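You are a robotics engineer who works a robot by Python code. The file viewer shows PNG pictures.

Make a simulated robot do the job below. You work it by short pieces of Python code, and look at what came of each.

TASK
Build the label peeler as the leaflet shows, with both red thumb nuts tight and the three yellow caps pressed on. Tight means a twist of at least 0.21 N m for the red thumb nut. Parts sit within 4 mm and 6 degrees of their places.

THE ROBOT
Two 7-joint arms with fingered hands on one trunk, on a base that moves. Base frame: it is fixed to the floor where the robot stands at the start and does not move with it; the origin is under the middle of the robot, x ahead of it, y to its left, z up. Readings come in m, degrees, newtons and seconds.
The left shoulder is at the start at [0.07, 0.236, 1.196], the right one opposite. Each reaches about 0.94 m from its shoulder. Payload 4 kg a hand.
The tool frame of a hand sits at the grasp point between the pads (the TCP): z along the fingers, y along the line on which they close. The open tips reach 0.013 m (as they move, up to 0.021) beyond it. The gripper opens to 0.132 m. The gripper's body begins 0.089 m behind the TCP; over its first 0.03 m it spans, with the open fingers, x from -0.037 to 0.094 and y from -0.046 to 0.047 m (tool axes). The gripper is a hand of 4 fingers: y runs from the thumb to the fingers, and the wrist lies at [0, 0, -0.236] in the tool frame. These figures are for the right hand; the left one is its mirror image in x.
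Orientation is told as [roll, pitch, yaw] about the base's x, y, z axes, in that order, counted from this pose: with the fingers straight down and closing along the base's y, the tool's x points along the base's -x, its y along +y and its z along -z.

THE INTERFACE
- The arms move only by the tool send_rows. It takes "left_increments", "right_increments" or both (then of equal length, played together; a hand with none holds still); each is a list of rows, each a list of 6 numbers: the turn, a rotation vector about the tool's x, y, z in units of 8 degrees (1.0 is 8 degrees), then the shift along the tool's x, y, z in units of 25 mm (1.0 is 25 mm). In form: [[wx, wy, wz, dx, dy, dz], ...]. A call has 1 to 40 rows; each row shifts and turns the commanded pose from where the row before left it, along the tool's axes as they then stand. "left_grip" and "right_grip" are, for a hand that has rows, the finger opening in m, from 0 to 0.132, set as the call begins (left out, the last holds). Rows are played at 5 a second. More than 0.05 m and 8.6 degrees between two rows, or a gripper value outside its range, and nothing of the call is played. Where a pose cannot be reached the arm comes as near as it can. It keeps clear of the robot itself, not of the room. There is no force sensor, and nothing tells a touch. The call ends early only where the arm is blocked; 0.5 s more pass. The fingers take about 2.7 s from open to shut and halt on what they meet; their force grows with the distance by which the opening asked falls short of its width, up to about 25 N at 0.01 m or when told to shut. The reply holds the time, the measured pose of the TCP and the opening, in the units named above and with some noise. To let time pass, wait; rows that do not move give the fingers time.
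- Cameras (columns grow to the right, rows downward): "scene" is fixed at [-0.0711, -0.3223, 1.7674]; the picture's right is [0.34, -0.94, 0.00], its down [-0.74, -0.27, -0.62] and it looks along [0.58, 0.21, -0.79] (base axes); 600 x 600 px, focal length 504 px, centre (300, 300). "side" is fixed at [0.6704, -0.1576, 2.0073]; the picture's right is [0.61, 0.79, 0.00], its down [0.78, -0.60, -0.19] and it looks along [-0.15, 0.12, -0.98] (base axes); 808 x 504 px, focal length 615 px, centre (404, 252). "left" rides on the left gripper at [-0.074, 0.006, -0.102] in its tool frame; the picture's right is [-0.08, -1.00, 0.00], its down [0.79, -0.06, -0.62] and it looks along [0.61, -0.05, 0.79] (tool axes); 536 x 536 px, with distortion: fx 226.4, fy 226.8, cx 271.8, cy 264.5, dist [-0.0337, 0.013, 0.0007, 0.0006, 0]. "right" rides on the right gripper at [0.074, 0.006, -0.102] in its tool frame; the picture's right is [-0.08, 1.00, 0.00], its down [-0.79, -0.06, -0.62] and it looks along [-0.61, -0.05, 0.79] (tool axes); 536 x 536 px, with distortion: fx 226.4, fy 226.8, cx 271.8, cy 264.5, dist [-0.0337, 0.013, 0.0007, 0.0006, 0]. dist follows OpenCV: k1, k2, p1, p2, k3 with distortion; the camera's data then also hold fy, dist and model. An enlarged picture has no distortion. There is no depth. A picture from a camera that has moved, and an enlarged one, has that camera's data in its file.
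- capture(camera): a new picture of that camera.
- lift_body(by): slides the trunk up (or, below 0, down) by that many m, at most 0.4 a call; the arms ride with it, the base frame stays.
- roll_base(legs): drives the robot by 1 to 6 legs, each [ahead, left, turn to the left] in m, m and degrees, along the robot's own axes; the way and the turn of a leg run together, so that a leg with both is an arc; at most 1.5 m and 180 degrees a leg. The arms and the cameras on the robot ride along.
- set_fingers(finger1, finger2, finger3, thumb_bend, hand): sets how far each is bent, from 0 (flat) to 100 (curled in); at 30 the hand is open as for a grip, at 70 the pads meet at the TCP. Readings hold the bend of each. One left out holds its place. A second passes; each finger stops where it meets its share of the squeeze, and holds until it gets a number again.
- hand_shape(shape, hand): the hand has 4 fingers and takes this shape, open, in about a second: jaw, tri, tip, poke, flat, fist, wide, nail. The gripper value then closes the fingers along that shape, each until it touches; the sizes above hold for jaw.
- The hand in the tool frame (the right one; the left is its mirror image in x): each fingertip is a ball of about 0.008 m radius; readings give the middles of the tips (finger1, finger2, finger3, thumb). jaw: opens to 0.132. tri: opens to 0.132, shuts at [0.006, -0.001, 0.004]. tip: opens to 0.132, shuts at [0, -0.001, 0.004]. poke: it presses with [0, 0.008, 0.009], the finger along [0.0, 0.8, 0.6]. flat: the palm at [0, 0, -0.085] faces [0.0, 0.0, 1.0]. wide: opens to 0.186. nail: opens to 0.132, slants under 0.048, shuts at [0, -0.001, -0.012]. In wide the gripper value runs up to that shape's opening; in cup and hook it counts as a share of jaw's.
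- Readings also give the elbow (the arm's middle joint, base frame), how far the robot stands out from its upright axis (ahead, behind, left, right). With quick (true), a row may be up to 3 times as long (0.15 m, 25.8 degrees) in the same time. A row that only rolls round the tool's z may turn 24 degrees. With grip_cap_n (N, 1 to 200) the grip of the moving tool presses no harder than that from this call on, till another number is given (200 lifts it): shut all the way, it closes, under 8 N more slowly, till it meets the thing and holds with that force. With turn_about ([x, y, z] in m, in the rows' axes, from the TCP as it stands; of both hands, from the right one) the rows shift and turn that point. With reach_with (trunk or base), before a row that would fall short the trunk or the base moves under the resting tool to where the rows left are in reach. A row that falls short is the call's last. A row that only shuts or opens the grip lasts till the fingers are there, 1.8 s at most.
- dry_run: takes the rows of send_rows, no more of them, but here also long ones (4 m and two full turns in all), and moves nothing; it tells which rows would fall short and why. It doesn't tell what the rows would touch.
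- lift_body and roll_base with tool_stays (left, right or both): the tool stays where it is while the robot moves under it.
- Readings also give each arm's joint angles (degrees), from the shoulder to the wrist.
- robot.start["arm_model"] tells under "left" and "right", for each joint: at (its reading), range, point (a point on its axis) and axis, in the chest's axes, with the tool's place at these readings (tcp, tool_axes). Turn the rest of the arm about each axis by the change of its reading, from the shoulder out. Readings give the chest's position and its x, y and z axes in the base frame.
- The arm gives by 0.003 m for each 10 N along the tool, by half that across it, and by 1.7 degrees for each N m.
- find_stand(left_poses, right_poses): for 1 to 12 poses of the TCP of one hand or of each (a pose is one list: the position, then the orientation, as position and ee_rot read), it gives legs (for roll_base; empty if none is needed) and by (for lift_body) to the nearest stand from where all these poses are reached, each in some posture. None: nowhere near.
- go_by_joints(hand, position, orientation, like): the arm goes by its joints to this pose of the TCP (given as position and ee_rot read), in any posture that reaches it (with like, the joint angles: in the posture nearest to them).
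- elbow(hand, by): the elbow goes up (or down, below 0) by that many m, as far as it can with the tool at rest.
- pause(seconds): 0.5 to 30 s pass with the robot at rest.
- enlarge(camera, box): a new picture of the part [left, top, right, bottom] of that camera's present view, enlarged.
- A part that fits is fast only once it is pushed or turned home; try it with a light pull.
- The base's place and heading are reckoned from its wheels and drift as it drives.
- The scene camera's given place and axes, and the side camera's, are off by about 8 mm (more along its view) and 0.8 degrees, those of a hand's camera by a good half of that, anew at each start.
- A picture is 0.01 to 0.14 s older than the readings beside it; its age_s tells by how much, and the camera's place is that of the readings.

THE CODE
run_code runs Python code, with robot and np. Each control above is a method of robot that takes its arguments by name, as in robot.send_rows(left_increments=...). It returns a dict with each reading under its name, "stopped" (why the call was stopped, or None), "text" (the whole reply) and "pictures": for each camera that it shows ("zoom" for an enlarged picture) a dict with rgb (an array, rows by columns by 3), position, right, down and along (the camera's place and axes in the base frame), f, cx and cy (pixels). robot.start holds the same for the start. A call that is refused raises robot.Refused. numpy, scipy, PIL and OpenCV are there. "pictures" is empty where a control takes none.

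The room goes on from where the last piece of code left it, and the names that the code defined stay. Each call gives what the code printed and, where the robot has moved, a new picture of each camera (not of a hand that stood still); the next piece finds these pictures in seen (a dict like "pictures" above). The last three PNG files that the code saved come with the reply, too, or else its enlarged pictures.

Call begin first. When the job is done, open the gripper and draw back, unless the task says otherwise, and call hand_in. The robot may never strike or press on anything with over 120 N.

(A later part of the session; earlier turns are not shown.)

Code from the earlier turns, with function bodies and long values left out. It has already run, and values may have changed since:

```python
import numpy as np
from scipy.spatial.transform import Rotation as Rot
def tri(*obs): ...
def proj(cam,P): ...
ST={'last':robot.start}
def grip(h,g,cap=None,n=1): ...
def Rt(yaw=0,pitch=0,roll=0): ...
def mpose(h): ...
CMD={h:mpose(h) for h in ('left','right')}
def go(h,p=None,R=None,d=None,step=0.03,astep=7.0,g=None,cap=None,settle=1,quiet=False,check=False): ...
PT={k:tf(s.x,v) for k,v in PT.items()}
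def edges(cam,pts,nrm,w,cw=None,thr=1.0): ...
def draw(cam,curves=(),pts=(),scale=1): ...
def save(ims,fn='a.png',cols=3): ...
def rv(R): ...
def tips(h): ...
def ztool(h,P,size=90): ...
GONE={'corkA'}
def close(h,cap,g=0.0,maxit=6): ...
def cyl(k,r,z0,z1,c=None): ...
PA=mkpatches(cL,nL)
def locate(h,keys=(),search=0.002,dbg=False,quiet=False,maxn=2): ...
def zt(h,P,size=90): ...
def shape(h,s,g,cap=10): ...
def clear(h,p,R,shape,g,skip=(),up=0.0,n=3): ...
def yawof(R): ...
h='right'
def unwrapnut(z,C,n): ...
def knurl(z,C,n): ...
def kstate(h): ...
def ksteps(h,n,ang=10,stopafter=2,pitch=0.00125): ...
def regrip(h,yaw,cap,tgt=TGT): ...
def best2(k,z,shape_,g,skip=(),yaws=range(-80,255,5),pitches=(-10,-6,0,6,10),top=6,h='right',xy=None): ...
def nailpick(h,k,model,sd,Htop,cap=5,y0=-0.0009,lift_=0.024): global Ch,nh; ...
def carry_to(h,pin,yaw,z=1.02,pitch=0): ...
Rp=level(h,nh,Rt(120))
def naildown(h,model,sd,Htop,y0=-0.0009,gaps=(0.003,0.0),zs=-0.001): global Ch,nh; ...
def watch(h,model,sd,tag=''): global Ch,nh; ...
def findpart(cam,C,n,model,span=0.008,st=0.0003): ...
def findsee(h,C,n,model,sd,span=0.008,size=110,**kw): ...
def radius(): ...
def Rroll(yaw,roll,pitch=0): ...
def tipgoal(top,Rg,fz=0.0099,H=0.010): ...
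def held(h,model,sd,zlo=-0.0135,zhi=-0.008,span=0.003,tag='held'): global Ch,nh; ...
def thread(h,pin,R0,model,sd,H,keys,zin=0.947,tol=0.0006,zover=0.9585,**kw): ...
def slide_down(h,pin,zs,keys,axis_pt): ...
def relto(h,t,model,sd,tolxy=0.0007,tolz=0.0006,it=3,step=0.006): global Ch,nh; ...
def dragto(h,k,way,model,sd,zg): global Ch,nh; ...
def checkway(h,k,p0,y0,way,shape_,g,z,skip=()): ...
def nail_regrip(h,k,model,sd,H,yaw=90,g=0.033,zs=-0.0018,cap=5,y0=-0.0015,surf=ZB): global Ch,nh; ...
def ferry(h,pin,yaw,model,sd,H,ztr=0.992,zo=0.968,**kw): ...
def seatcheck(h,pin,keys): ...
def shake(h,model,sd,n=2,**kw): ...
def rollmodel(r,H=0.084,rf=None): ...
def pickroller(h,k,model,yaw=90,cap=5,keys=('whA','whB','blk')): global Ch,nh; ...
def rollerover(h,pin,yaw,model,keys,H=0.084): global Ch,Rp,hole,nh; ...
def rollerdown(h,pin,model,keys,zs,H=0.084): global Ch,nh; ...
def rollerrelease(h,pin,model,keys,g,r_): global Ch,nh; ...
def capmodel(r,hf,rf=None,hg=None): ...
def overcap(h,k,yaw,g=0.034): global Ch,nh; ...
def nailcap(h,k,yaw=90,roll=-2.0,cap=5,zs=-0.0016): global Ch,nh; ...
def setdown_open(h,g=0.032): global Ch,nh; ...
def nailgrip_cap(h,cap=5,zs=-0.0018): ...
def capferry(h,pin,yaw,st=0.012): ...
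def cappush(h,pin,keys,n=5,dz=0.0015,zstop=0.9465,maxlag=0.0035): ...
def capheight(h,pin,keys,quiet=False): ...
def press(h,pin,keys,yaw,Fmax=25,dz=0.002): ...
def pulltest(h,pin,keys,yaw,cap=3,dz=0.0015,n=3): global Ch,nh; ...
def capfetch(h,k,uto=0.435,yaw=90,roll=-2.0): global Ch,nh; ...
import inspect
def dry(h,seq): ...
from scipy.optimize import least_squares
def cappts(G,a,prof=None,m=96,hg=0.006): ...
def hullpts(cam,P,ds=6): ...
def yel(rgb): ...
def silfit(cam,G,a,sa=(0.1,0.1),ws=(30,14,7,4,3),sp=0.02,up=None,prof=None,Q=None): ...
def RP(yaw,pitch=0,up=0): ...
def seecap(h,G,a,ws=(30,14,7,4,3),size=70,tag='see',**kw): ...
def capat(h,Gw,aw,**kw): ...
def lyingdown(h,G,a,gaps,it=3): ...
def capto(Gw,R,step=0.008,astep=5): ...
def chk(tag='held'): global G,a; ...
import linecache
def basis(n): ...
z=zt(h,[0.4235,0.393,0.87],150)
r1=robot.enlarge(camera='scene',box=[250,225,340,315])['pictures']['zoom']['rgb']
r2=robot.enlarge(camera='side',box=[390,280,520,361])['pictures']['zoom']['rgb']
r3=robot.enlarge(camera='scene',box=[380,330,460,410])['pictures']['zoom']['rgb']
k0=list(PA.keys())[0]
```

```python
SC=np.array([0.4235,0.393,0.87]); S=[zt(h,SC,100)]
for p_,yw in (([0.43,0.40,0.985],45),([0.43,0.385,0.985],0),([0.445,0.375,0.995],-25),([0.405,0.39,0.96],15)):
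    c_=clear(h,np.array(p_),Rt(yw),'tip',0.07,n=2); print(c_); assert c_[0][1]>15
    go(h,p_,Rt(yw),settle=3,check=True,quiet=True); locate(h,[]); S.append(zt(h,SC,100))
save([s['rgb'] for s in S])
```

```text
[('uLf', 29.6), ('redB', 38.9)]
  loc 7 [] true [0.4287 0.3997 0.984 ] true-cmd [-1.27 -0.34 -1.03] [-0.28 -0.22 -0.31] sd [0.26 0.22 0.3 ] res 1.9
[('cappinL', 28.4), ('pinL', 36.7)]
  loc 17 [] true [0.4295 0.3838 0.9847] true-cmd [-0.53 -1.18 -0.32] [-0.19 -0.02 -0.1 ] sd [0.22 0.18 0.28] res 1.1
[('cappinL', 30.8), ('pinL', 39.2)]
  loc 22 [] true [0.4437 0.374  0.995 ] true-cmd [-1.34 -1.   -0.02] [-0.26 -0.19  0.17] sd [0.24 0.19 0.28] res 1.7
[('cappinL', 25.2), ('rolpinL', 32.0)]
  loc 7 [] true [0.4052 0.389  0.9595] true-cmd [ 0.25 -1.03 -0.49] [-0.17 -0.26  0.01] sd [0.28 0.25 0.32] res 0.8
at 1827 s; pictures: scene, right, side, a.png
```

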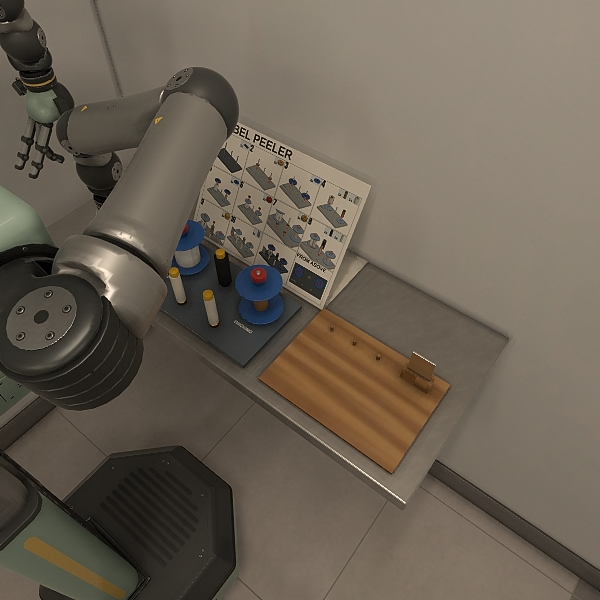

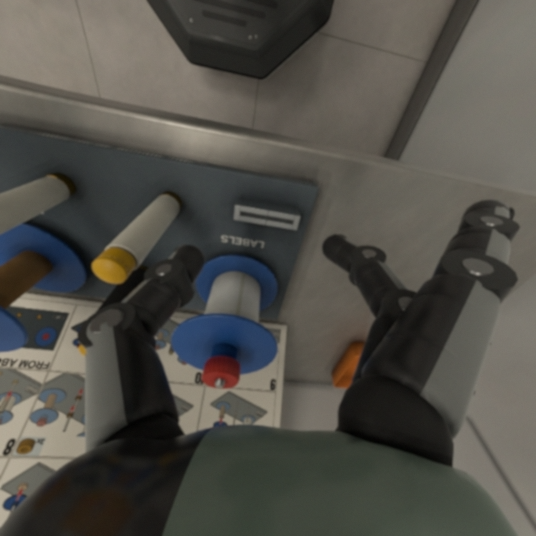

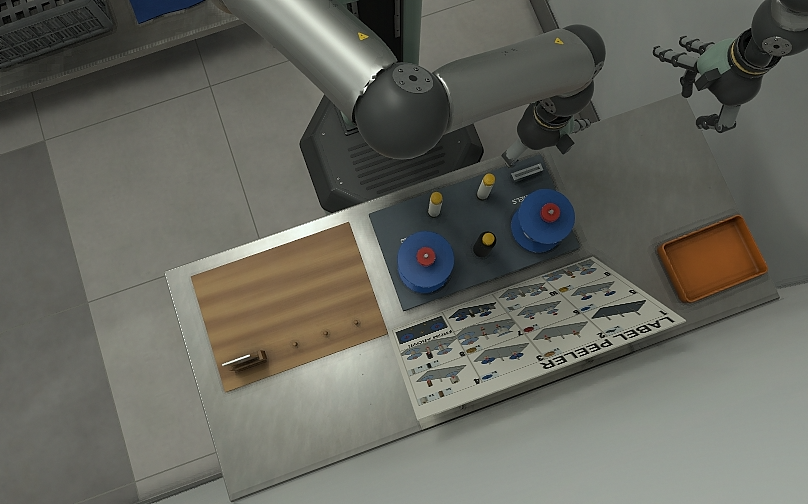

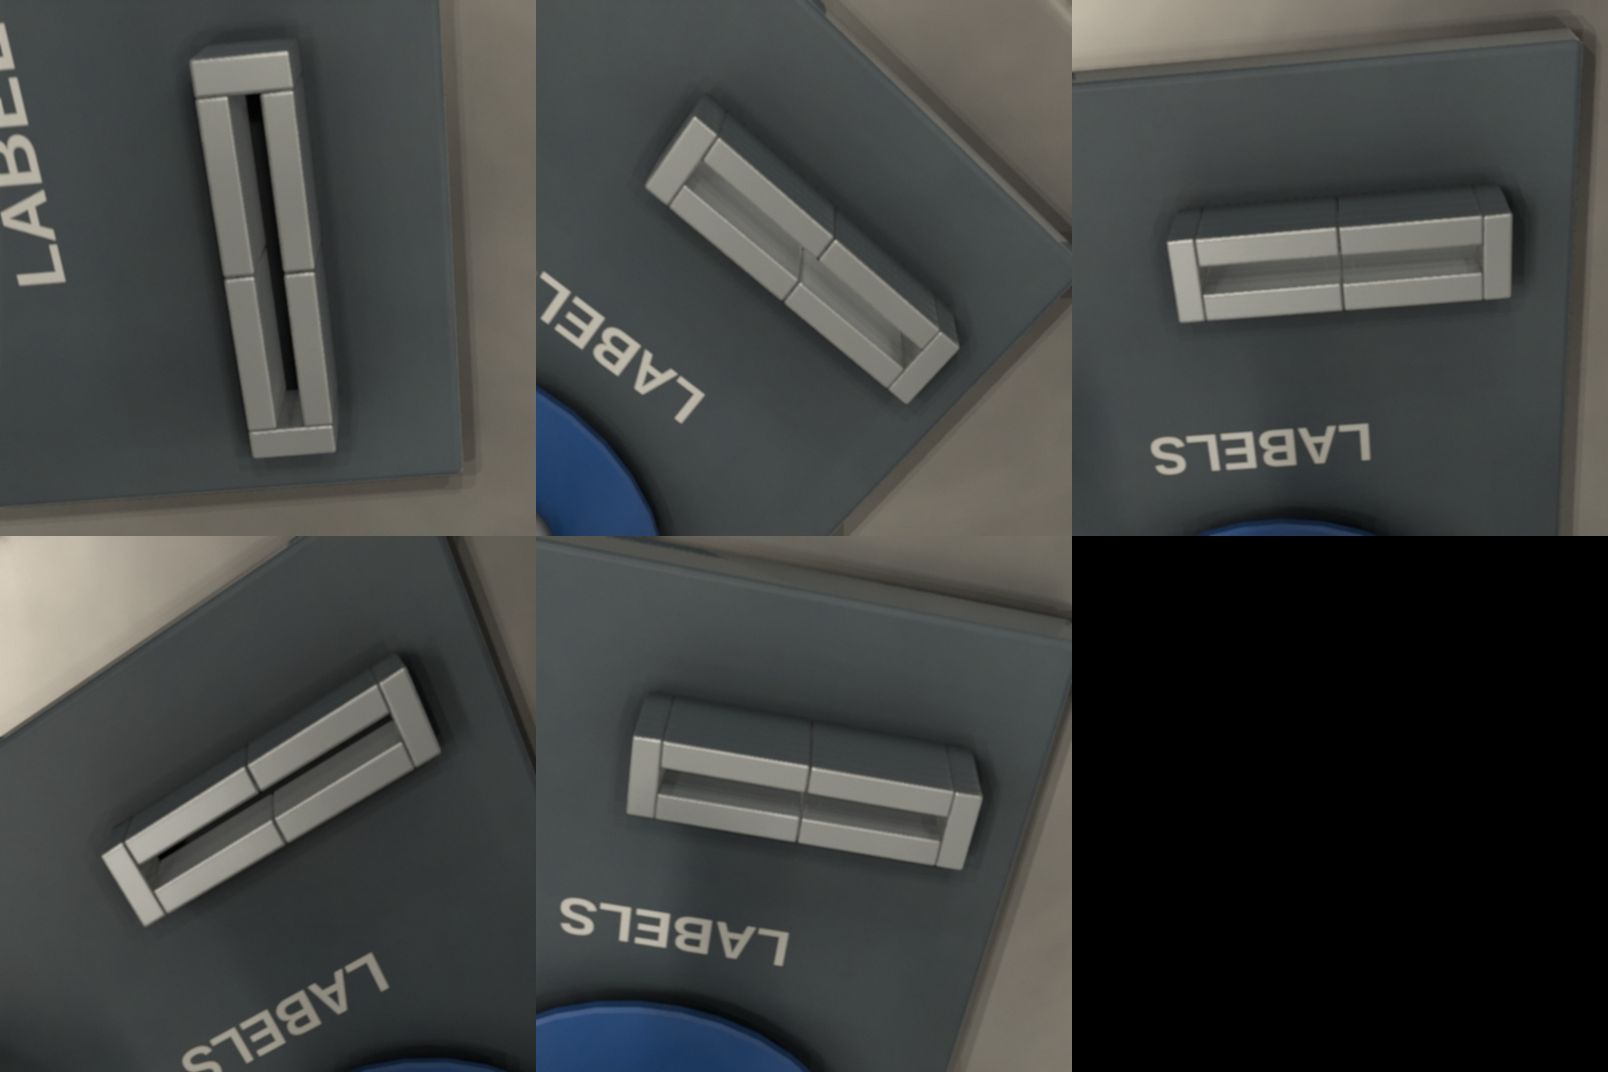

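```python
cor=[[(289,52),(96,241),(97,201)],[(335,451),(440,213),(446,261)],[(253,458),(438,297),(426,333)],[(191,61),(108,322),(91,277)]]
CO=[]
for c in cor:
    p,e=tri(*[(S[i],*c[j]) for j,i in enumerate((0,2,4))]); CO.append(p); print(np.round(p,4),e)
CO=np.array(CO)
def segfit(cams,segf,x0,sd,ws=(8,5,3,2),thr=1.0,m=14,quiet=False):
    # segf(x,k) -> list of (A,B,inner point,sign): edge from A to B; sign +1: brighter on the inner side, -1 darker, 0 any
    x0=np.array(x0,float); x=x0.copy(); sd=np.array(sd,float); tt=np.linspace(0.08,0.92,m)[:,None]
    for w in ws:
        ob=[]
        for k,cam in enumerate(cams):
            for j,(A,B,I,sg) in enumerate(segf(x,k)):
                pp=proj(cam,A+(B-A)*tt); t=pp[-1]-pp[0]; t/=np.linalg.norm(t); n=np.array([t[1],-t[0]]); n*=np.sign((proj(cam,I)-proj(cam,(A+B)/2))@n)
                E,ok,b=edges(cam,pp,np.tile(n,(m,1)),w,None if sg==0 else np.ones(3)/3*sg,thr)
                if ok.sum()>=3: ob.append((k,j,E[ok]))
        def res(y):
            xx=x0+y*sd; SS=[segf(xx,k) for k in range(len(cams))]; out=[]
            for k,j,E in ob:
                a_,b_=proj(cams[k],np.array(SS[k][j][:2])); t=(b_-a_)/np.linalg.norm(b_-a_); out.append((E-a_)@np.array([t[1],-t[0]]))
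            return np.concatenate(out)
        y=(x-x0)/sd; wt=np.ones(len(res(y)))
        for it in range(3):
            s=least_squares(lambda y: np.r_[res(y)*wt/2,y],y); y=s.x; d=res(y); wt=1/np.sqrt(1+(d/max(0.8,w/4))**2)
        x=x0+y*sd
    ims=[]
    for k,cam in enumerate(cams):
        im=draw(cam,[A+(B-A)*np.linspace(0,1,40)[:,None] for A,B,I,sg in segf(x,k)],[E for kk,j,E in ob if kk==k]); ims.append(im)
    ST['ims']=ims; ST['segq']=(len(d),round(float(np.median(np.abs(d))),2),round(float(np.sqrt((d**2).mean())),2)); ST['segsd']=np.sqrt(np.diag(np.linalg.inv(s.jac.T@s.jac)))*sd
    return x
def slotsegs(C,ev,eu,Lo,Wo,Li,Wi):
    out=[]
    for s in (1,-1):
        out.append((C-ev*Lo+s*eu*Wo,C+ev*Lo+s*eu*Wo,C+s*eu*(Wo-.001),1))
        out.append((C+s*ev*Lo-eu*Wo,C+s*ev*Lo+eu*Wo,C+s*ev*(Lo-.001),1))
        out.append((C-ev*Li+s*eu*Wi,C+ev*Li+s*eu*Wi,C+s*eu*(Wi+.001),1))
        out.append((C+s*ev*Li-eu*Wi,C+s*ev*Li+eu*Wi,C+s*ev*(Li+.001),1))
    return out
def slotm(x,k):
    ps=x[3]; ev=np.array([np.sin(ps),np.cos(ps),0]); eu=np.array([np.cos(ps),-np.sin(ps),0])
    return slotsegs(x[:3]+(np.r_[x[8+2*k:10+2*k],0]),ev,eu,*x[4:8])
x=segfit(S,slotm,np.r_[CO.mean(0),0.015,0.0308,0.0073,0.0258,0.0023,np.zeros(10)],np.r_[[.003]*3,.03,[.001]*4,[0.00002]*10]*1,ws=(7,4,3,2))
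print(np.round(x[:3],4),np.degrees(x[3]),np.round(x[4:8]*2e3,2),np.round(x[8:]*1e3,2),ST['segq']); save(ST['ims']); XS=x[:8].copy()
```

```text
[0.4158 0.363  0.8705] [0.0001, 0.0002, 0.0002]
[0.4168 0.4235 0.8698] [0.0, 0.0001, 0.0001]
[0.4314 0.4234 0.8698] [0.0002, 0.0001, 0.0001]
[0.4303 0.3628 0.8703] [0.0001, 0.0001, 0.0001]
[0.4235 0.3931 0.8703] 0.8074265173711115 [60.67 14.68 50.89  5.05] [ 0.01  0.    0.    0.01  0.   -0.   -0.01  0.01 -0.   -0.01] (510, 0.42, 0.68)
at 1827 s; pictures: a.png
```

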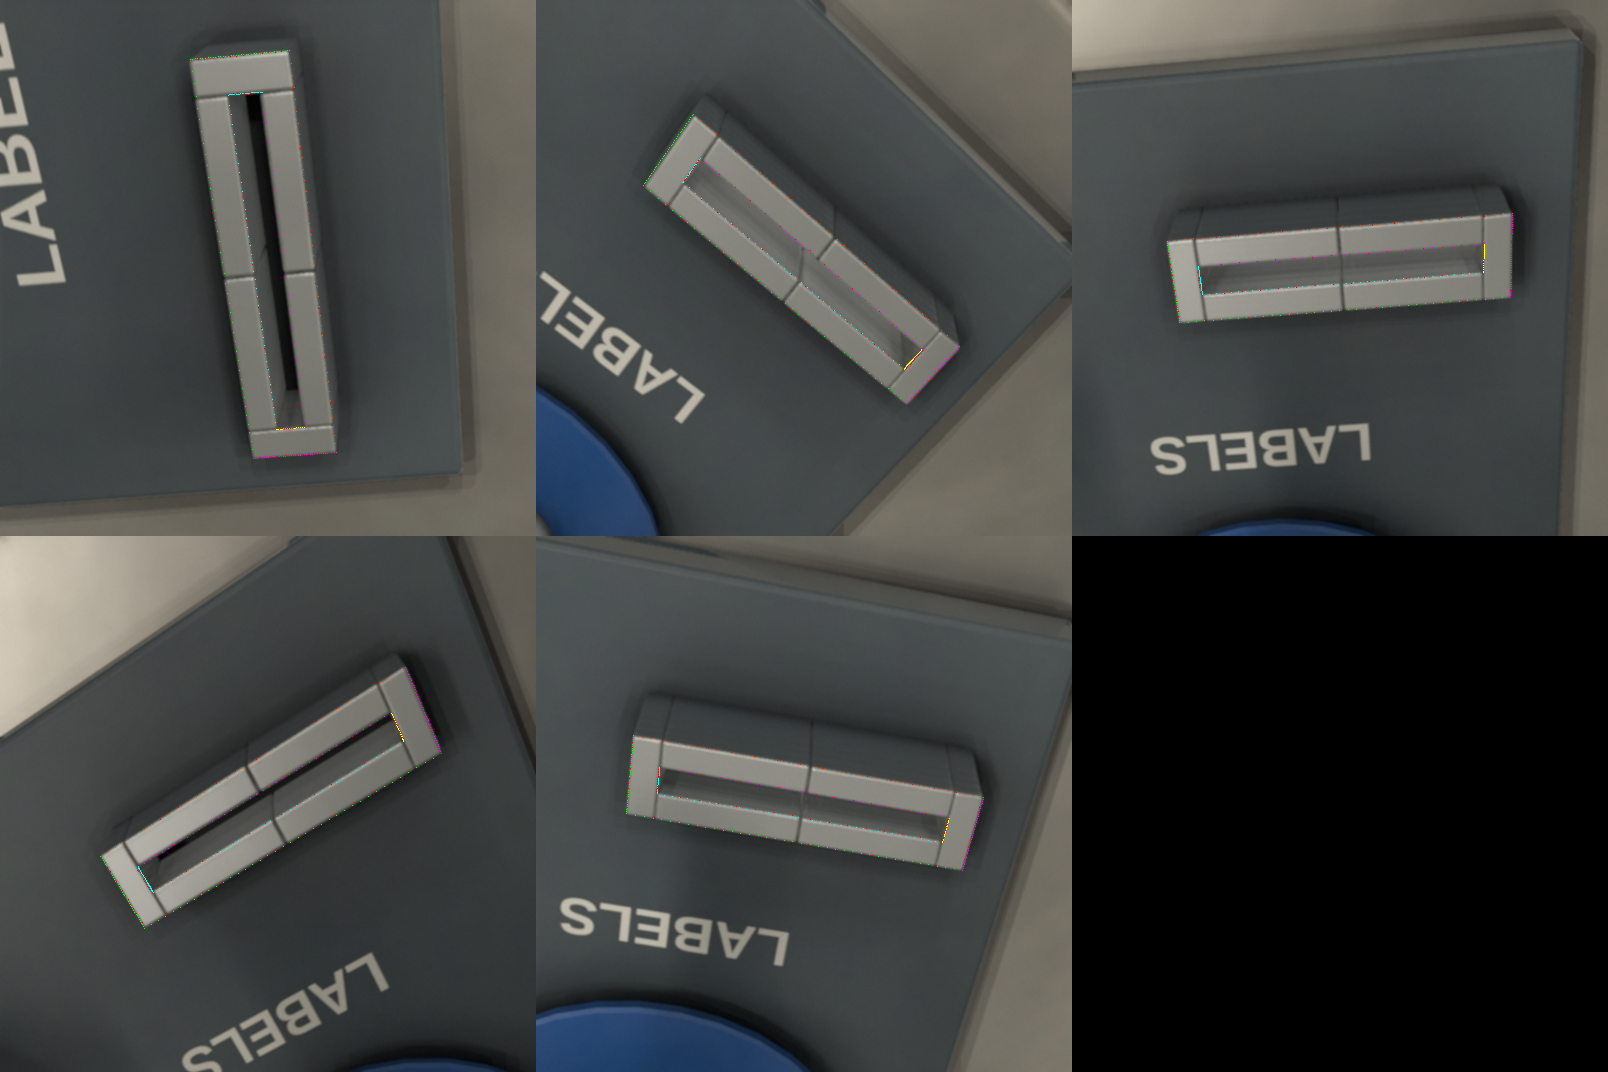

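```python
go(h,[0.42,0.38,1.03],Rt(10),settle=0,quiet=True)
go(h,[0.46,0.0,1.03],Rt(0),settle=0,quiet=True,check=True)
PC=np.array([0.574,-0.2235,0.905]); V=[]
for p_,yw in (([0.515,-0.22,0.935],0),([0.545,-0.25,0.965],45),([0.572,-0.2235,0.975],90)):
    c_=clear(h,np.array(p_),Rt(yw),'tip',0.07,n=2); print(c_); assert c_[0][1]>15
    go(h,p_,Rt(yw),settle=3,check=True,quiet=True); locate(h,[]); V.append(zt(h,PC,170))
save([s['rgb'] for s in V])
```

```text
[('peel', 48.1), ('holder', 63.1)]
  loc 0 [] true [ 0.513  -0.2203  0.9351] true-cmd [-2.01 -0.3   0.11] [ 0.15 -0.28 -0.08] sd [1. 1. 1.] res -1.0
[('peel', 30.1), ('holder', 79.6)]
  loc 1 [] true [ 0.5436 -0.2499  0.966 ] true-cmd [-1.38  0.07  0.99] [ 0.04 -0.36 -0.25] sd [0.65 0.97 0.62] res 0.2
[('peel', 41.8), ('holder', 90.9)]
  loc 2 [] true [ 0.5708 -0.2242  0.9748] true-cmd [-1.24 -0.7  -0.2 ] [ 0.11 -0.02  0.06] sd [0.43 0.73 0.47] res 0.2
at 1839 s; pictures: scene, right, side, a.png
```

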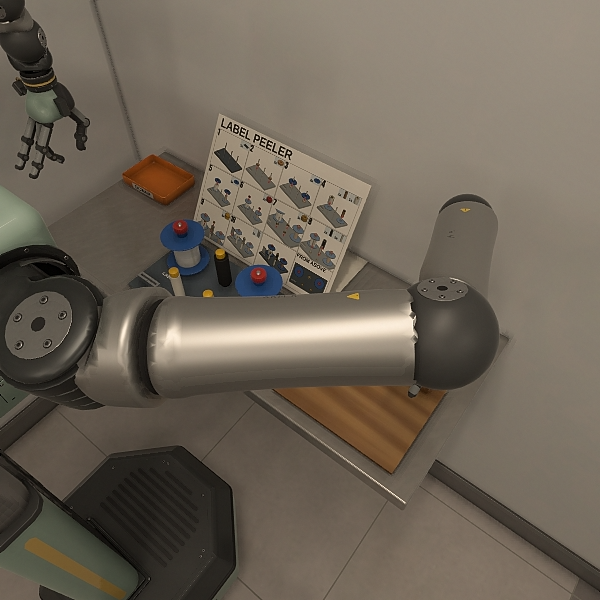

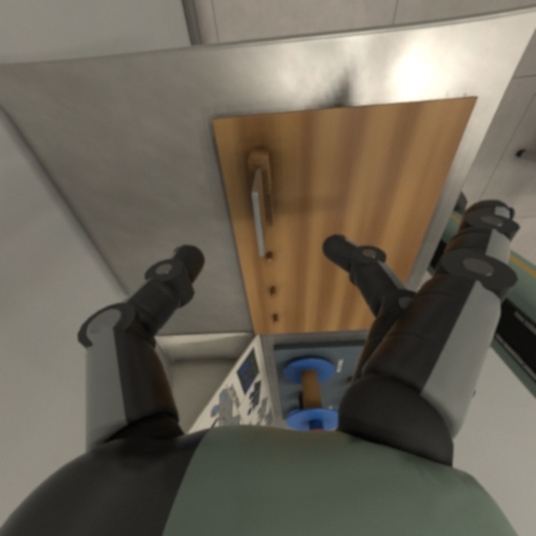

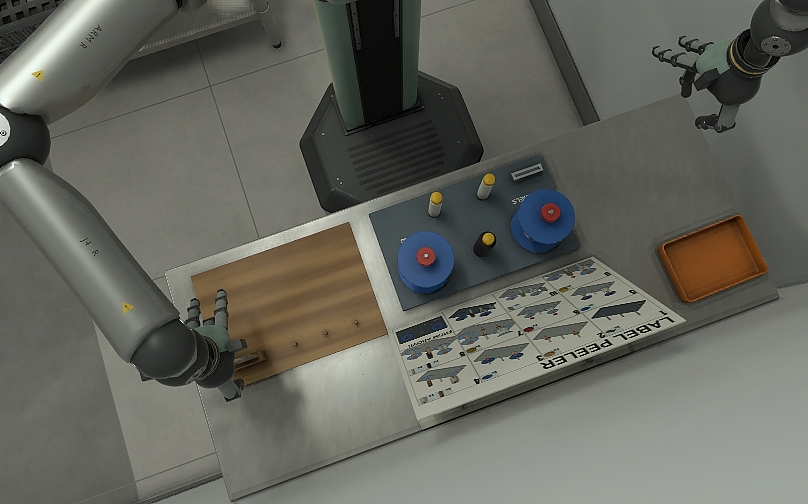

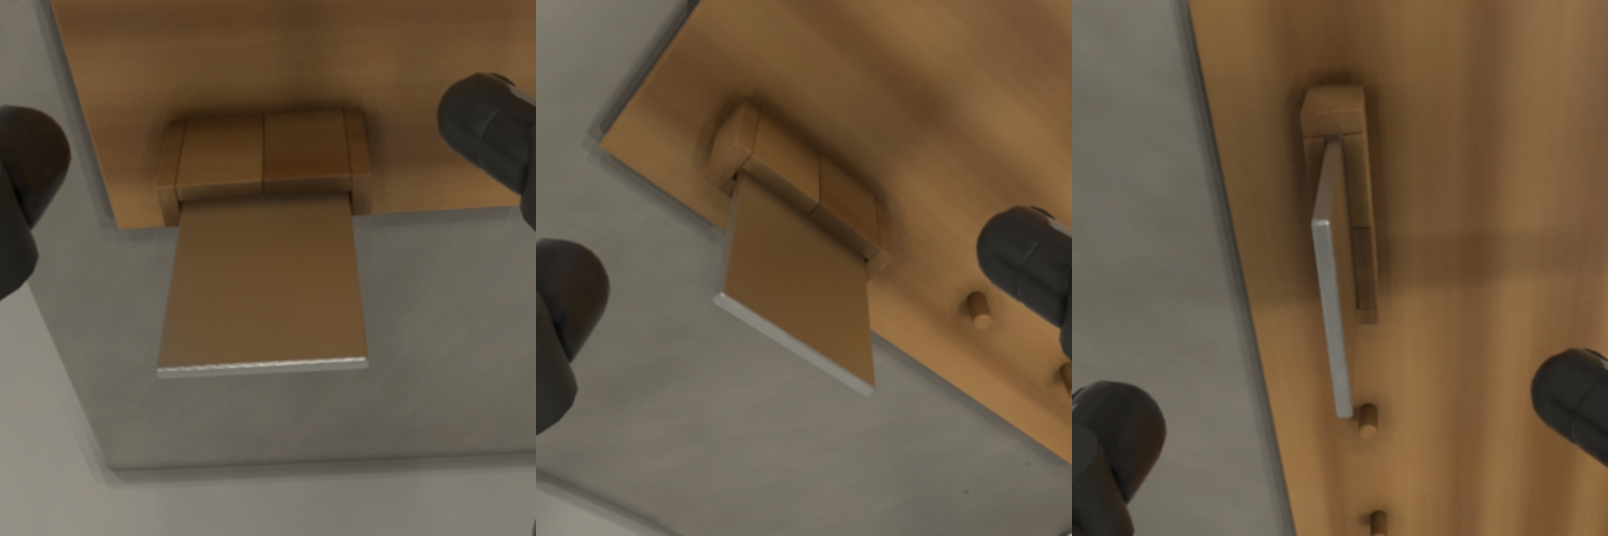

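```python
cor=[[(158,369),(186,293),(258,220)],[(366,358),(339,388),(280,415)],[(368,367),(333,395),(266,417)],[(158,378),(178,299),(241,221)]]
CO=[]
for c in cor:
    p,e=tri(*[(V[i],*c[i]) for i in range(3)]); CO.append(p); print(np.round(p,4),e)
CO=np.array(CO); print(np.linalg.norm(CO[1]-CO[0]),np.linalg.norm(CO[2]-CO[3]))
Z3=[zt(h,CO.mean(0),70)]
def platem(x,k):
    Rp=Rot.from_rotvec(x[3:6]).as_matrix(); eu,ev,ez=Rp.T; C=x[:3]+x[8+3*k:11+3*k]; W,T=x[6:8]; out=[]
    for s in (1,-1):
        out.append((C-ev*W+s*eu*T,C+ev*W+s*eu*T,C,0))
        out.append((C+s*ev*W-eu*T,C+s*ev*W+eu*T,C,0))
    cp=(V+Z3)[k]['position']
    if k<3:
        P4=[C+s*ev*W+t*eu*T for s in(1,-1) for t in (1,-1)]; an=[np.cross(np.r_[(C-cp)[:2],0],np.r_[(q-cp)[:2],0])[2]/np.linalg.norm((q-cp)[:2]) for q in P4]
        for q in (P4[int(np.argmax(an))],P4[int(np.argmin(an))]): out.append((q-ez*0.002,q-ez*0.045,C-ez*0.02,0))
    return out
x=segfit(V+Z3,platem,np.r_[CO.mean(0),0,0,-0.01,0.024,0.0015,np.zeros(12)],np.r_[[.003]*3,[.03]*3,.001,.0005,[0.0004]*6,[1e-6]*6],ws=(5,4,3,2))
print(np.round(x[:3],4),np.round(np.degrees(x[3:6]),2),np.round(x[6:8]*2e3,2),np.round(x[8:]*1e3,2),ST['segq']); save(ST['ims'],cols=2); XP=x[:8].copy()
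```

```text
[ 0.5721 -0.2487  0.9374] [0.0003, 0.0006, 0.0005]
[ 0.5727 -0.2001  0.9374] [0.0003, 0.0005, 0.0002]
[ 0.576  -0.1996  0.9372] [0.0003, 0.0006, 0.0004]
[ 0.5752 -0.2491  0.9374] [0.0002, 0.0004, 0.0002]
0.048596033676513016 0.04947134010705513
[ 0.5741 -0.2241  0.9373] [-0.44  0.09 -0.95] [48.93  3.87] [-0.29 -0.06 -0.01  0.31  0.13  0.4   0.    0.    0.   -0.   -0.   -0.  ] (263, 0.29, 0.58)
at 1839 s; pictures: a.png
```

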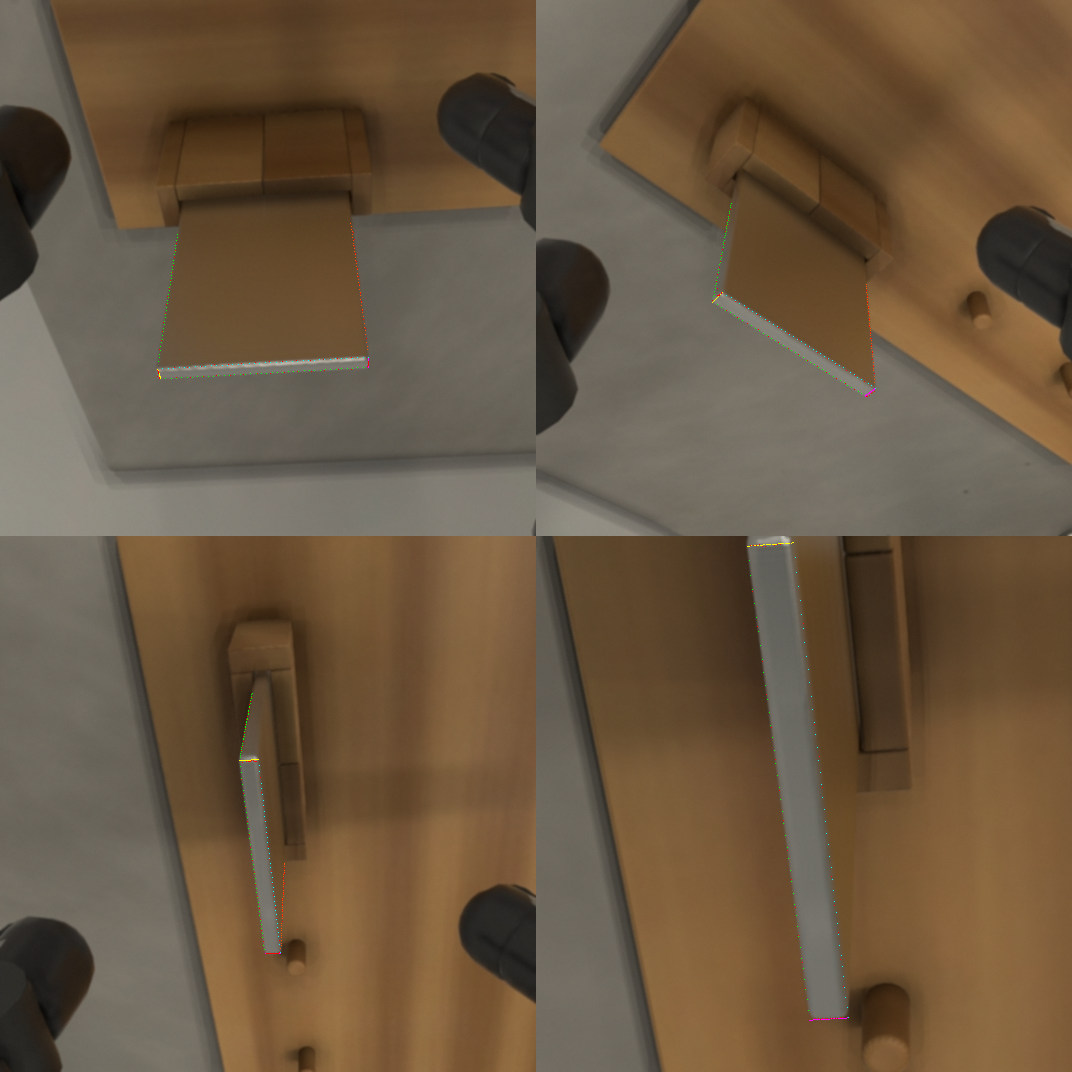

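```python
PW,PTk,PH=0.0245,0.002,0.095
def plfit(cams,C,Rp,sd=(0.002,0.002,0.002,0.02,0.02,0.03),parts='ts',ws=(8,5,3,2),free=(1e-7,1e-7,1e-7),thr=0.7,slen=0.05):
    # plate in the tool frame: C centre of top face, Rp columns: along width (tool x), normal (tool y), down (tool z)
    def mod(x,k):
        ex,ey,ez=(Rot.from_rotvec(x[3:6]).as_matrix()@Rp).T; c=x[:3]; W,T,H=x[6:9]; out=[]
        if 't' in parts:
            for s in (1,-1): out.append((c-ex*W+s*ey*T,c+ex*W+s*ey*T,c,0)); out.append((c+s*ex*W-ey*T,c+s*ex*W+ey*T,c,0))
        if 's' in parts:
            for s in (1,-1): q=c+ex*W+s*ey*T; out.append((q+ez*0.002,q+ez*slen,c+ex*W+ez*slen/2,0))
        if 'l' in parts:
            for s in (1,-1): q=c+ex*W+s*ey*T; out.append((q+ez*0.05,q+ez*H,c+ex*W+ez*0.07,0))
        if 'b' in parts:
            q=c+ex*W+ez*H; out.append((q-ey*T,q+ey*T,q-ez*0.002,0))
        return out
    x=segfit(cams,mod,np.r_[C,0,0,0,PW,PTk,PH],np.r_[sd,free],ws=ws,thr=thr); ST['px']=x
    return x[:3],Rot.from_rotvec(x[3:6]).as_matrix()@Rp
def plshow(tag=''):
    pm,Rm=mpose(h); print('  %s t%.1f top'%(tag,ST['last']['t']),np.round(Cp*1e3,2),'rot(tool)',np.round(rv(Rp),2),'bottom',np.round((Cp+Rp[:,2]*PH)*1e3,2),'| world top',np.round(pm+Rm@Cp,4),ST['segq'],'gap',ST['last'][h+'_finger_gap'])
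def plsee(Cw,Rw,parts='ts',tag='see',**kw):
    global Cp,Rp
    pm,Rm=mpose(h); Cp=Rm.T@(Cw-pm); Rp=Rm.T@Rw; z=ztool(h,Cp+Rp[:,0]*0.008+Rp[:,2]*0.01,170)
    Cp,Rp=plfit([z],Cp,Rp,parts=parts,**kw); plshow(tag); return pm+Rm@Cp,Rm@Rp
Cw=XP[:3].copy(); Rw=Rt(90-0.95)
shape(h,'jaw',0.022,cap=10); print(tips(h))
go(h,Cw+[-0.001,0,0.022],Rw,settle=2)
Cw,Rw2=plsee(Cw,Rw,ws=(12,8,5,3,2),slen=0.04); save(ST['ims'])
```

```text
[[ 0.0229  0.0188  0.0053]
 [ 0.0001  0.0193  0.0045]
 [-0.0231  0.0191  0.0055]
 [-0.0002 -0.0215  0.0041]]
right t1844.6 cmd [ 0.5731 -0.2241  0.9593] err mm [-1.6 -1.1  0.1] deg [-0.3 -0.2  0. ] gap 0.0222 q [105, 58, -127, 86, -66, 9, -63]
  see t1844.6 top [-0.06 -2.6  21.89] rot(tool) [-0.04 -1.42 -0.2 ] bottom [ -2.42  -2.53 116.86] | world top [ 0.5742 -0.2253  0.9375] (80, 0.47, 0.63) gap 0.0222
at 1845 s; pictures: scene, right, side, a.png
```

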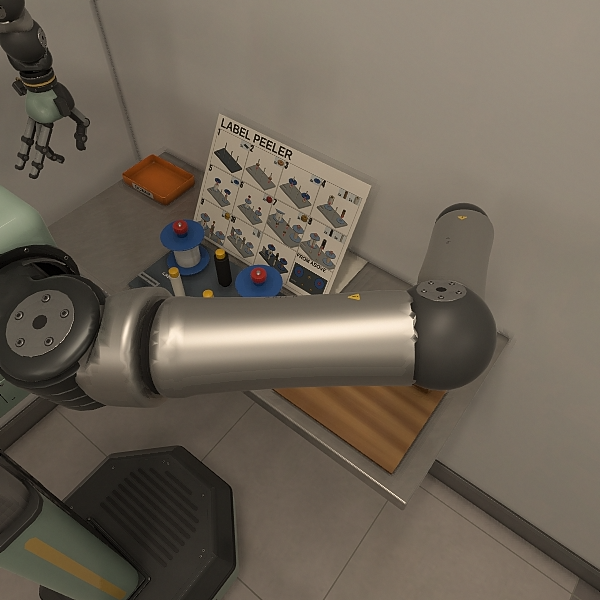

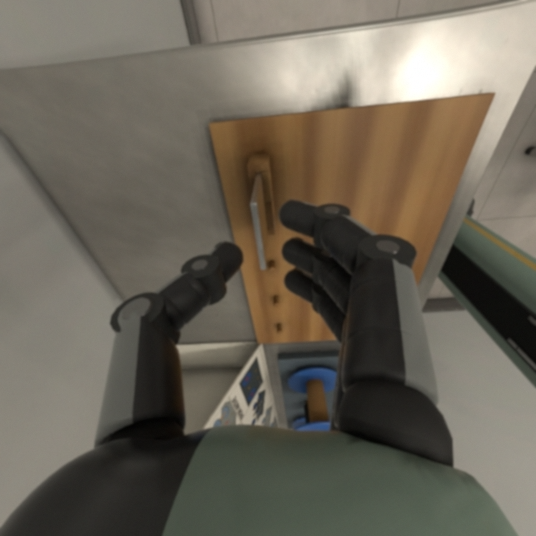

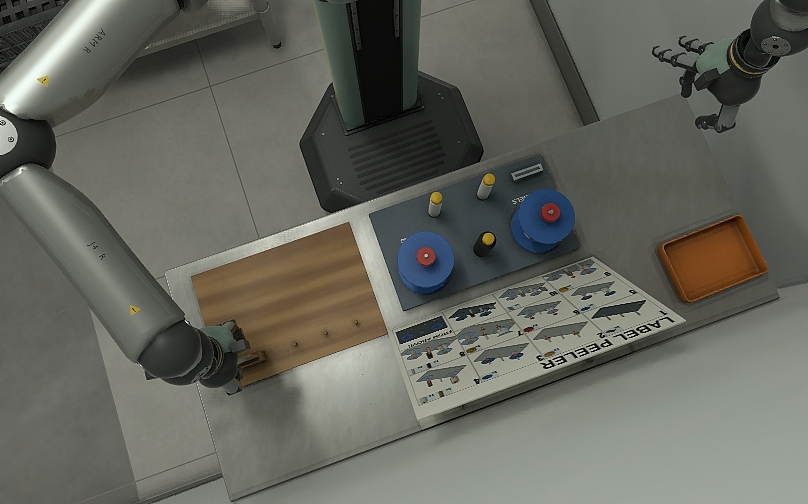

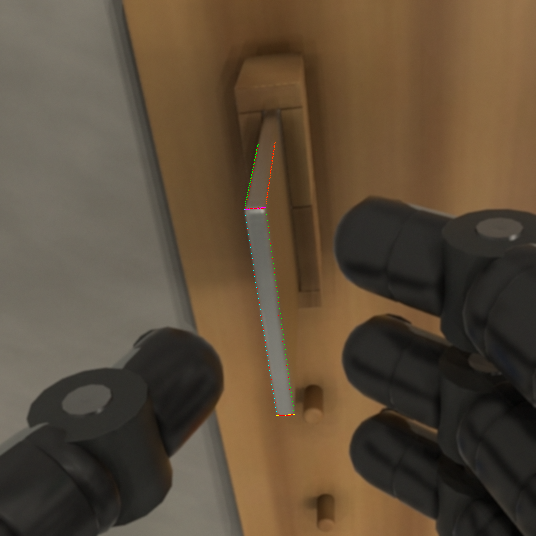

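```python
SDV=(0.002,0.002,0.001,0.004,0.003,0.02)
for tz,its in ((0.003,1),(-0.016,3)):
    for i in range(its):
        e=Cp-np.array([0,-0.0011,tz])
        if i and abs(e[0])<0.0006 and abs(e[1])<0.0004 and abs(e[2])<0.0015: break
        go(h,d=CMD[h][1]@e*(1 if i==0 else 0.55),step=0.008,settle=2,quiet=True)
        Cw,_=plsee(Cw,Rw,sd=SDV,ws=(12,8,5,3,2),slen=0.04)
save(ST['ims']); print(tips(h))
```

```text
see t1845.6 top [-0.48 -0.76  3.45] rot(tool) [-0.19 -0.23 -0.24] bottom [-0.86 -0.46 98.45] | world top [ 0.5745 -0.2233  0.9358] (70, 0.31, 0.65) gap 0.0222
  see t1846.8 top [ -0.64  -0.94 -15.66] rot(tool) [-0.16 -0.34 -0.34] bottom [-1.19 -0.67 79.34] | world top [ 0.5742 -0.223   0.9364] (75, 0.33, 0.56) gap 0.0222
  see t1847.4 top [  0.22  -0.31 -15.42] rot(tool) [-0.15 -0.31 -0.27] bottom [-0.3  -0.05 79.58] | world top [ 0.5745 -0.223   0.9365] (73, 0.26, 0.56) gap 0.0222
  see t1848.4 top [  0.24  -1.3  -15.44] rot(tool) [-0.17 -0.31 -0.31] bottom [-0.27 -1.03 79.55] | world top [ 0.5731 -0.2233  0.9362] (74, 0.34, 0.58) gap 0.0222
[[ 0.0229  0.0188  0.0053]
 [ 0.0001  0.0193  0.0045]
 [-0.0231  0.0191  0.0055]
 [-0.0002 -0.0215  0.0041]]
at 1848 s; pictures: scene, right, side, a.png
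```

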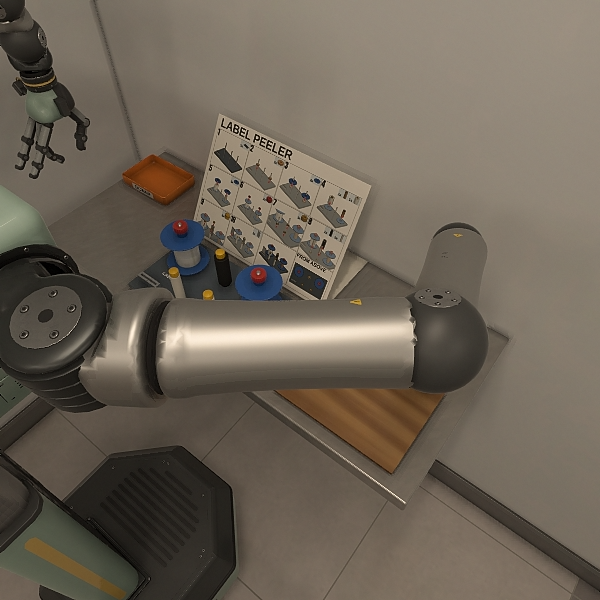

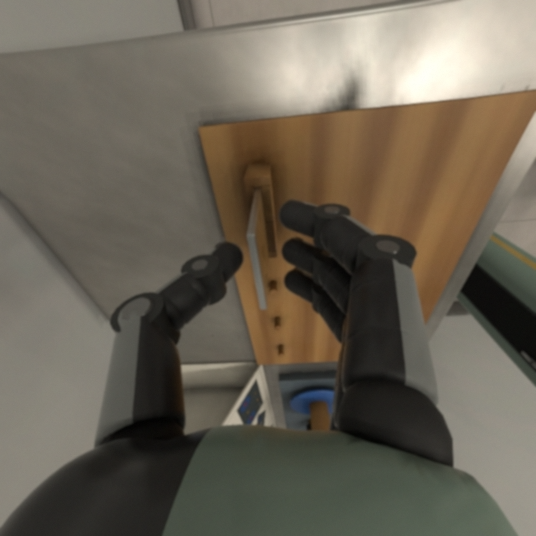

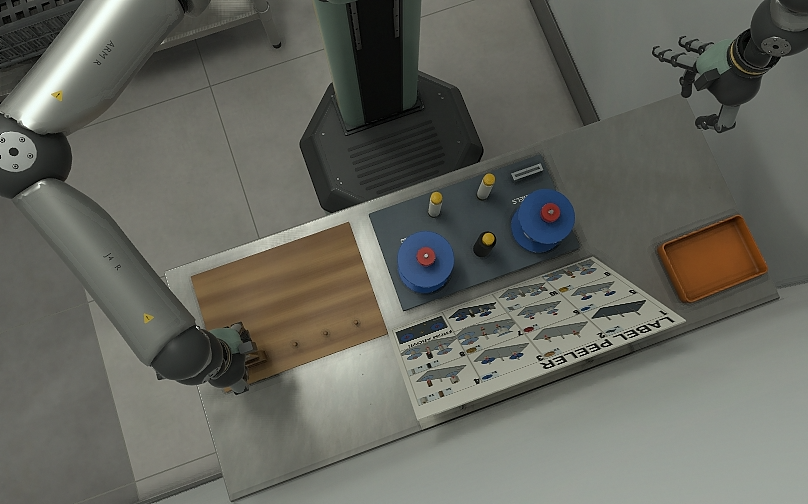

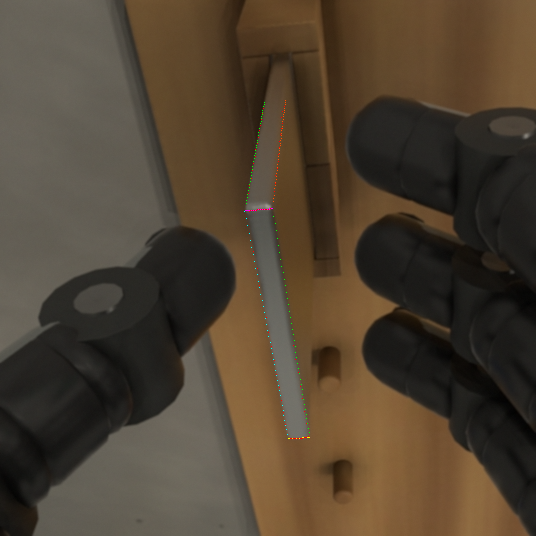

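```python
grip(h,0.009,cap=12); grip(h,0.009,n=2); print(tips(h)); 
close(h,12); Cw,Rw2=plsee(Cw,Rw,sd=(0.001,0.002,0.001,0.02,0.005,0.03),slen=0.04,tag='shut'); ims=ST['ims'][:1]; print(np.round((mpose(h)[0]-CMD[h][0])*1e3,1))
def plheld(parts='ts',tag='held',sd=(0.001,0.001,0.001,0.02,0.01,0.02),**kw):
    global Cp,Rp
    z=ztool(h,Cp+Rp[:,0]*0.014+Rp[:,2]*0.018,190); cams=[z]
    Cp,Rp=plfit(cams,Cp,Rp,parts=parts,sd=sd,**kw); plshow(tag); return ST['ims'][0]
go(h,d=[0,0,0.005],step=0.005,settle=2); ims.append(plheld(slen=0.04)); print(tips(h)); save(ims)
```

```text
[[ 0.0232  0.0133  0.0052]
 [ 0.0002  0.014   0.0051]
 [-0.0227  0.0119  0.0048]
 [ 0.0009 -0.0139  0.0035]]
  closed after 3 gap 0.0014 [[0.023, 0.0068, 0.0046], [0.0003, 0.0069, 0.0051], [-0.0221, 0.0077, 0.005], [-0.0004, -0.0091, 0.0027]]
  shut t1852.7 top [  0.3   -0.23 -15.71] rot(tool) [ 0.59 -0.21  0.01] bottom [-0.05 -1.2  79.29] | world top [ 0.572  -0.2233  0.9363] (65, 0.23, 0.4) gap 0.0014
[-2.   0.3  0.2]
right t1853.4 cmd [ 0.5738 -0.2233  0.9254] err mm [-0.7  0.7  0.7] deg [-0.3 -0.2  0. ] gap 0.0014 q [99, 58, -124, 83, -64, 7, -64]
  held t1853.4 top [  0.    -0.22 -15.43] rot(tool) [ 0.98 -0.08  0.02] bottom [-0.13 -1.85 79.56] | world top [ 0.5733 -0.2226  0.9415] (67, 0.21, 0.39) gap 0.0014
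[[ 0.023   0.0068  0.0046]
 [ 0.0003  0.0069  0.0051]
 [-0.0221  0.0077  0.005 ]
 [-0.0004 -0.0091  0.0027]]
at 1853 s; pictures: scene, right, side, a.png
```

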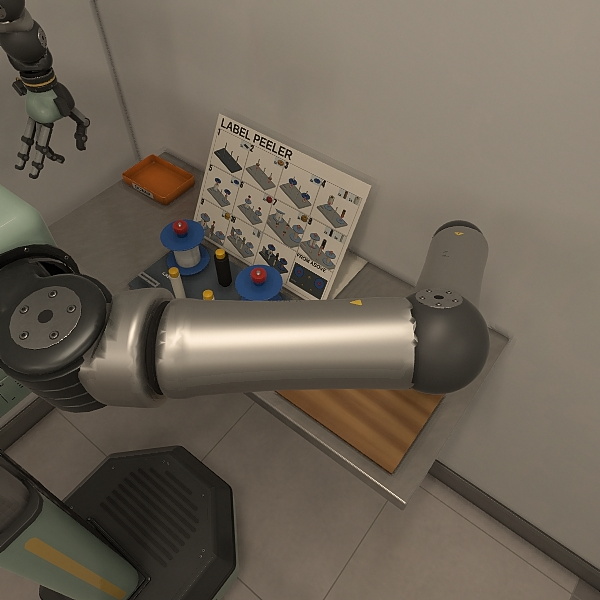

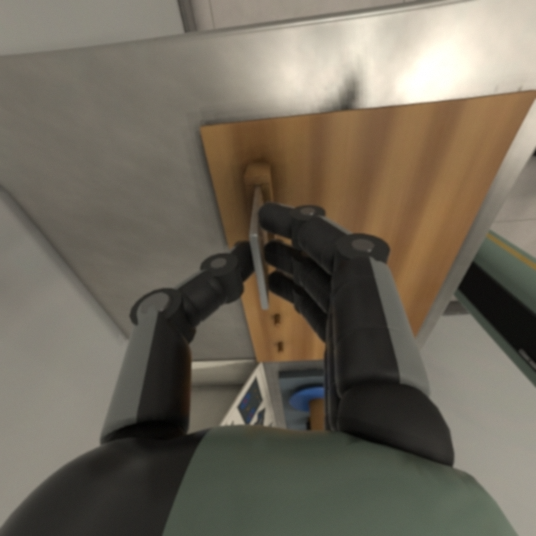

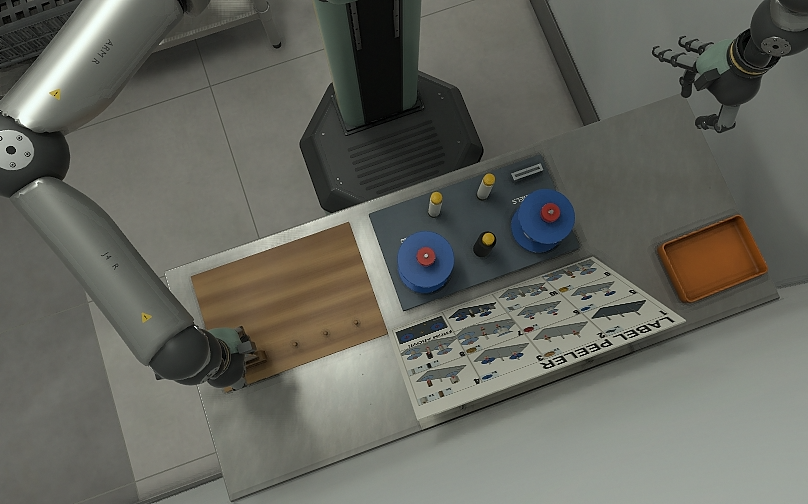

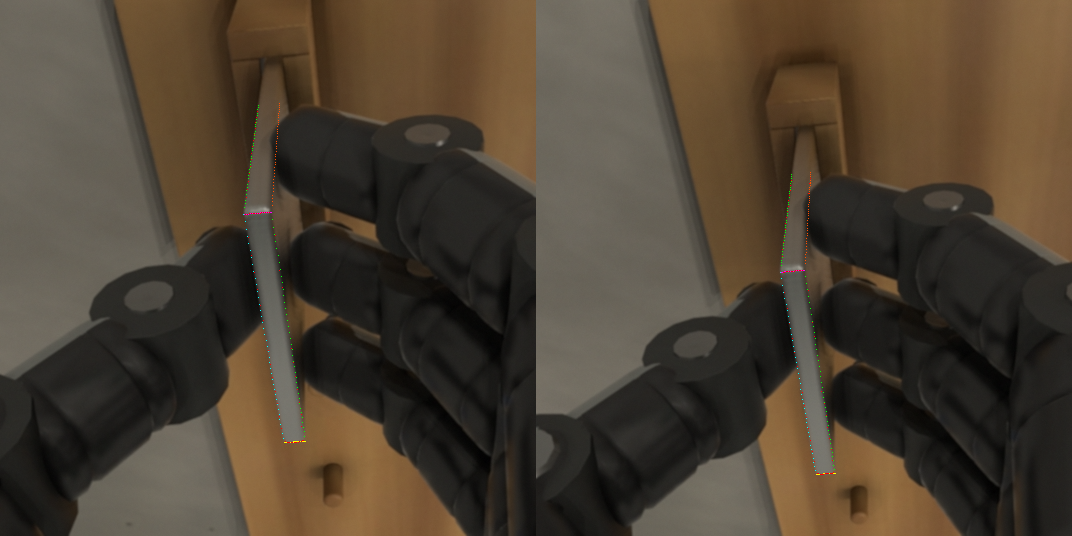

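```python
go(h,d=[0,0,0.018],step=0.005,settle=2); ims=[plheld(slen=0.05)]
go(h,d=[0,0,0.022],step=0.005,settle=2); ims.append(plheld(slen=0.05))
zb=ztool(h,Cp+Rp[:,0]*PW+Rp[:,2]*0.08,70); ims.append(zb['rgb']); print(tips(h)); save(ims)
```

```text
right t1854.7 cmd [ 0.5738 -0.2233  0.9434] err mm [-1.  -0.8  0.8] deg [-0.3 -0.2  0. ] gap 0.0014 q [101, 58, -123, 84, -67, 8, -64]
  held t1854.7 top [  0.04  -0.25 -15.38] rot(tool) [ 0.67 -0.18  0.44] bottom [-0.25 -1.36 79.62] | world top [ 0.573  -0.2241  0.9596] (68, 0.16, 0.36) gap 0.0014
right t1856.3 cmd [ 0.5738 -0.2233  0.9654] err mm [-1.1 -1.8  0.5] deg [-0.3 -0.2  0. ] gap 0.0013 q [103, 59, -122, 85, -70, 8, -64]
  held t1856.3 top [  0.21   1.   -15.45] rot(tool) [ 3.49 -0.21  1.54] bottom [-0.06 -4.79 79.38] | world top [ 0.5716 -0.2252  0.9813] (73, 0.38, 0.62) gap 0.0013
[[ 0.0231  0.0087  0.0051]
 [ 0.0003  0.0069  0.0051]
 [-0.023   0.0063  0.0054]
 [-0.0004 -0.0091  0.0027]]
at 1856 s; pictures: scene, right, side, a.png
```

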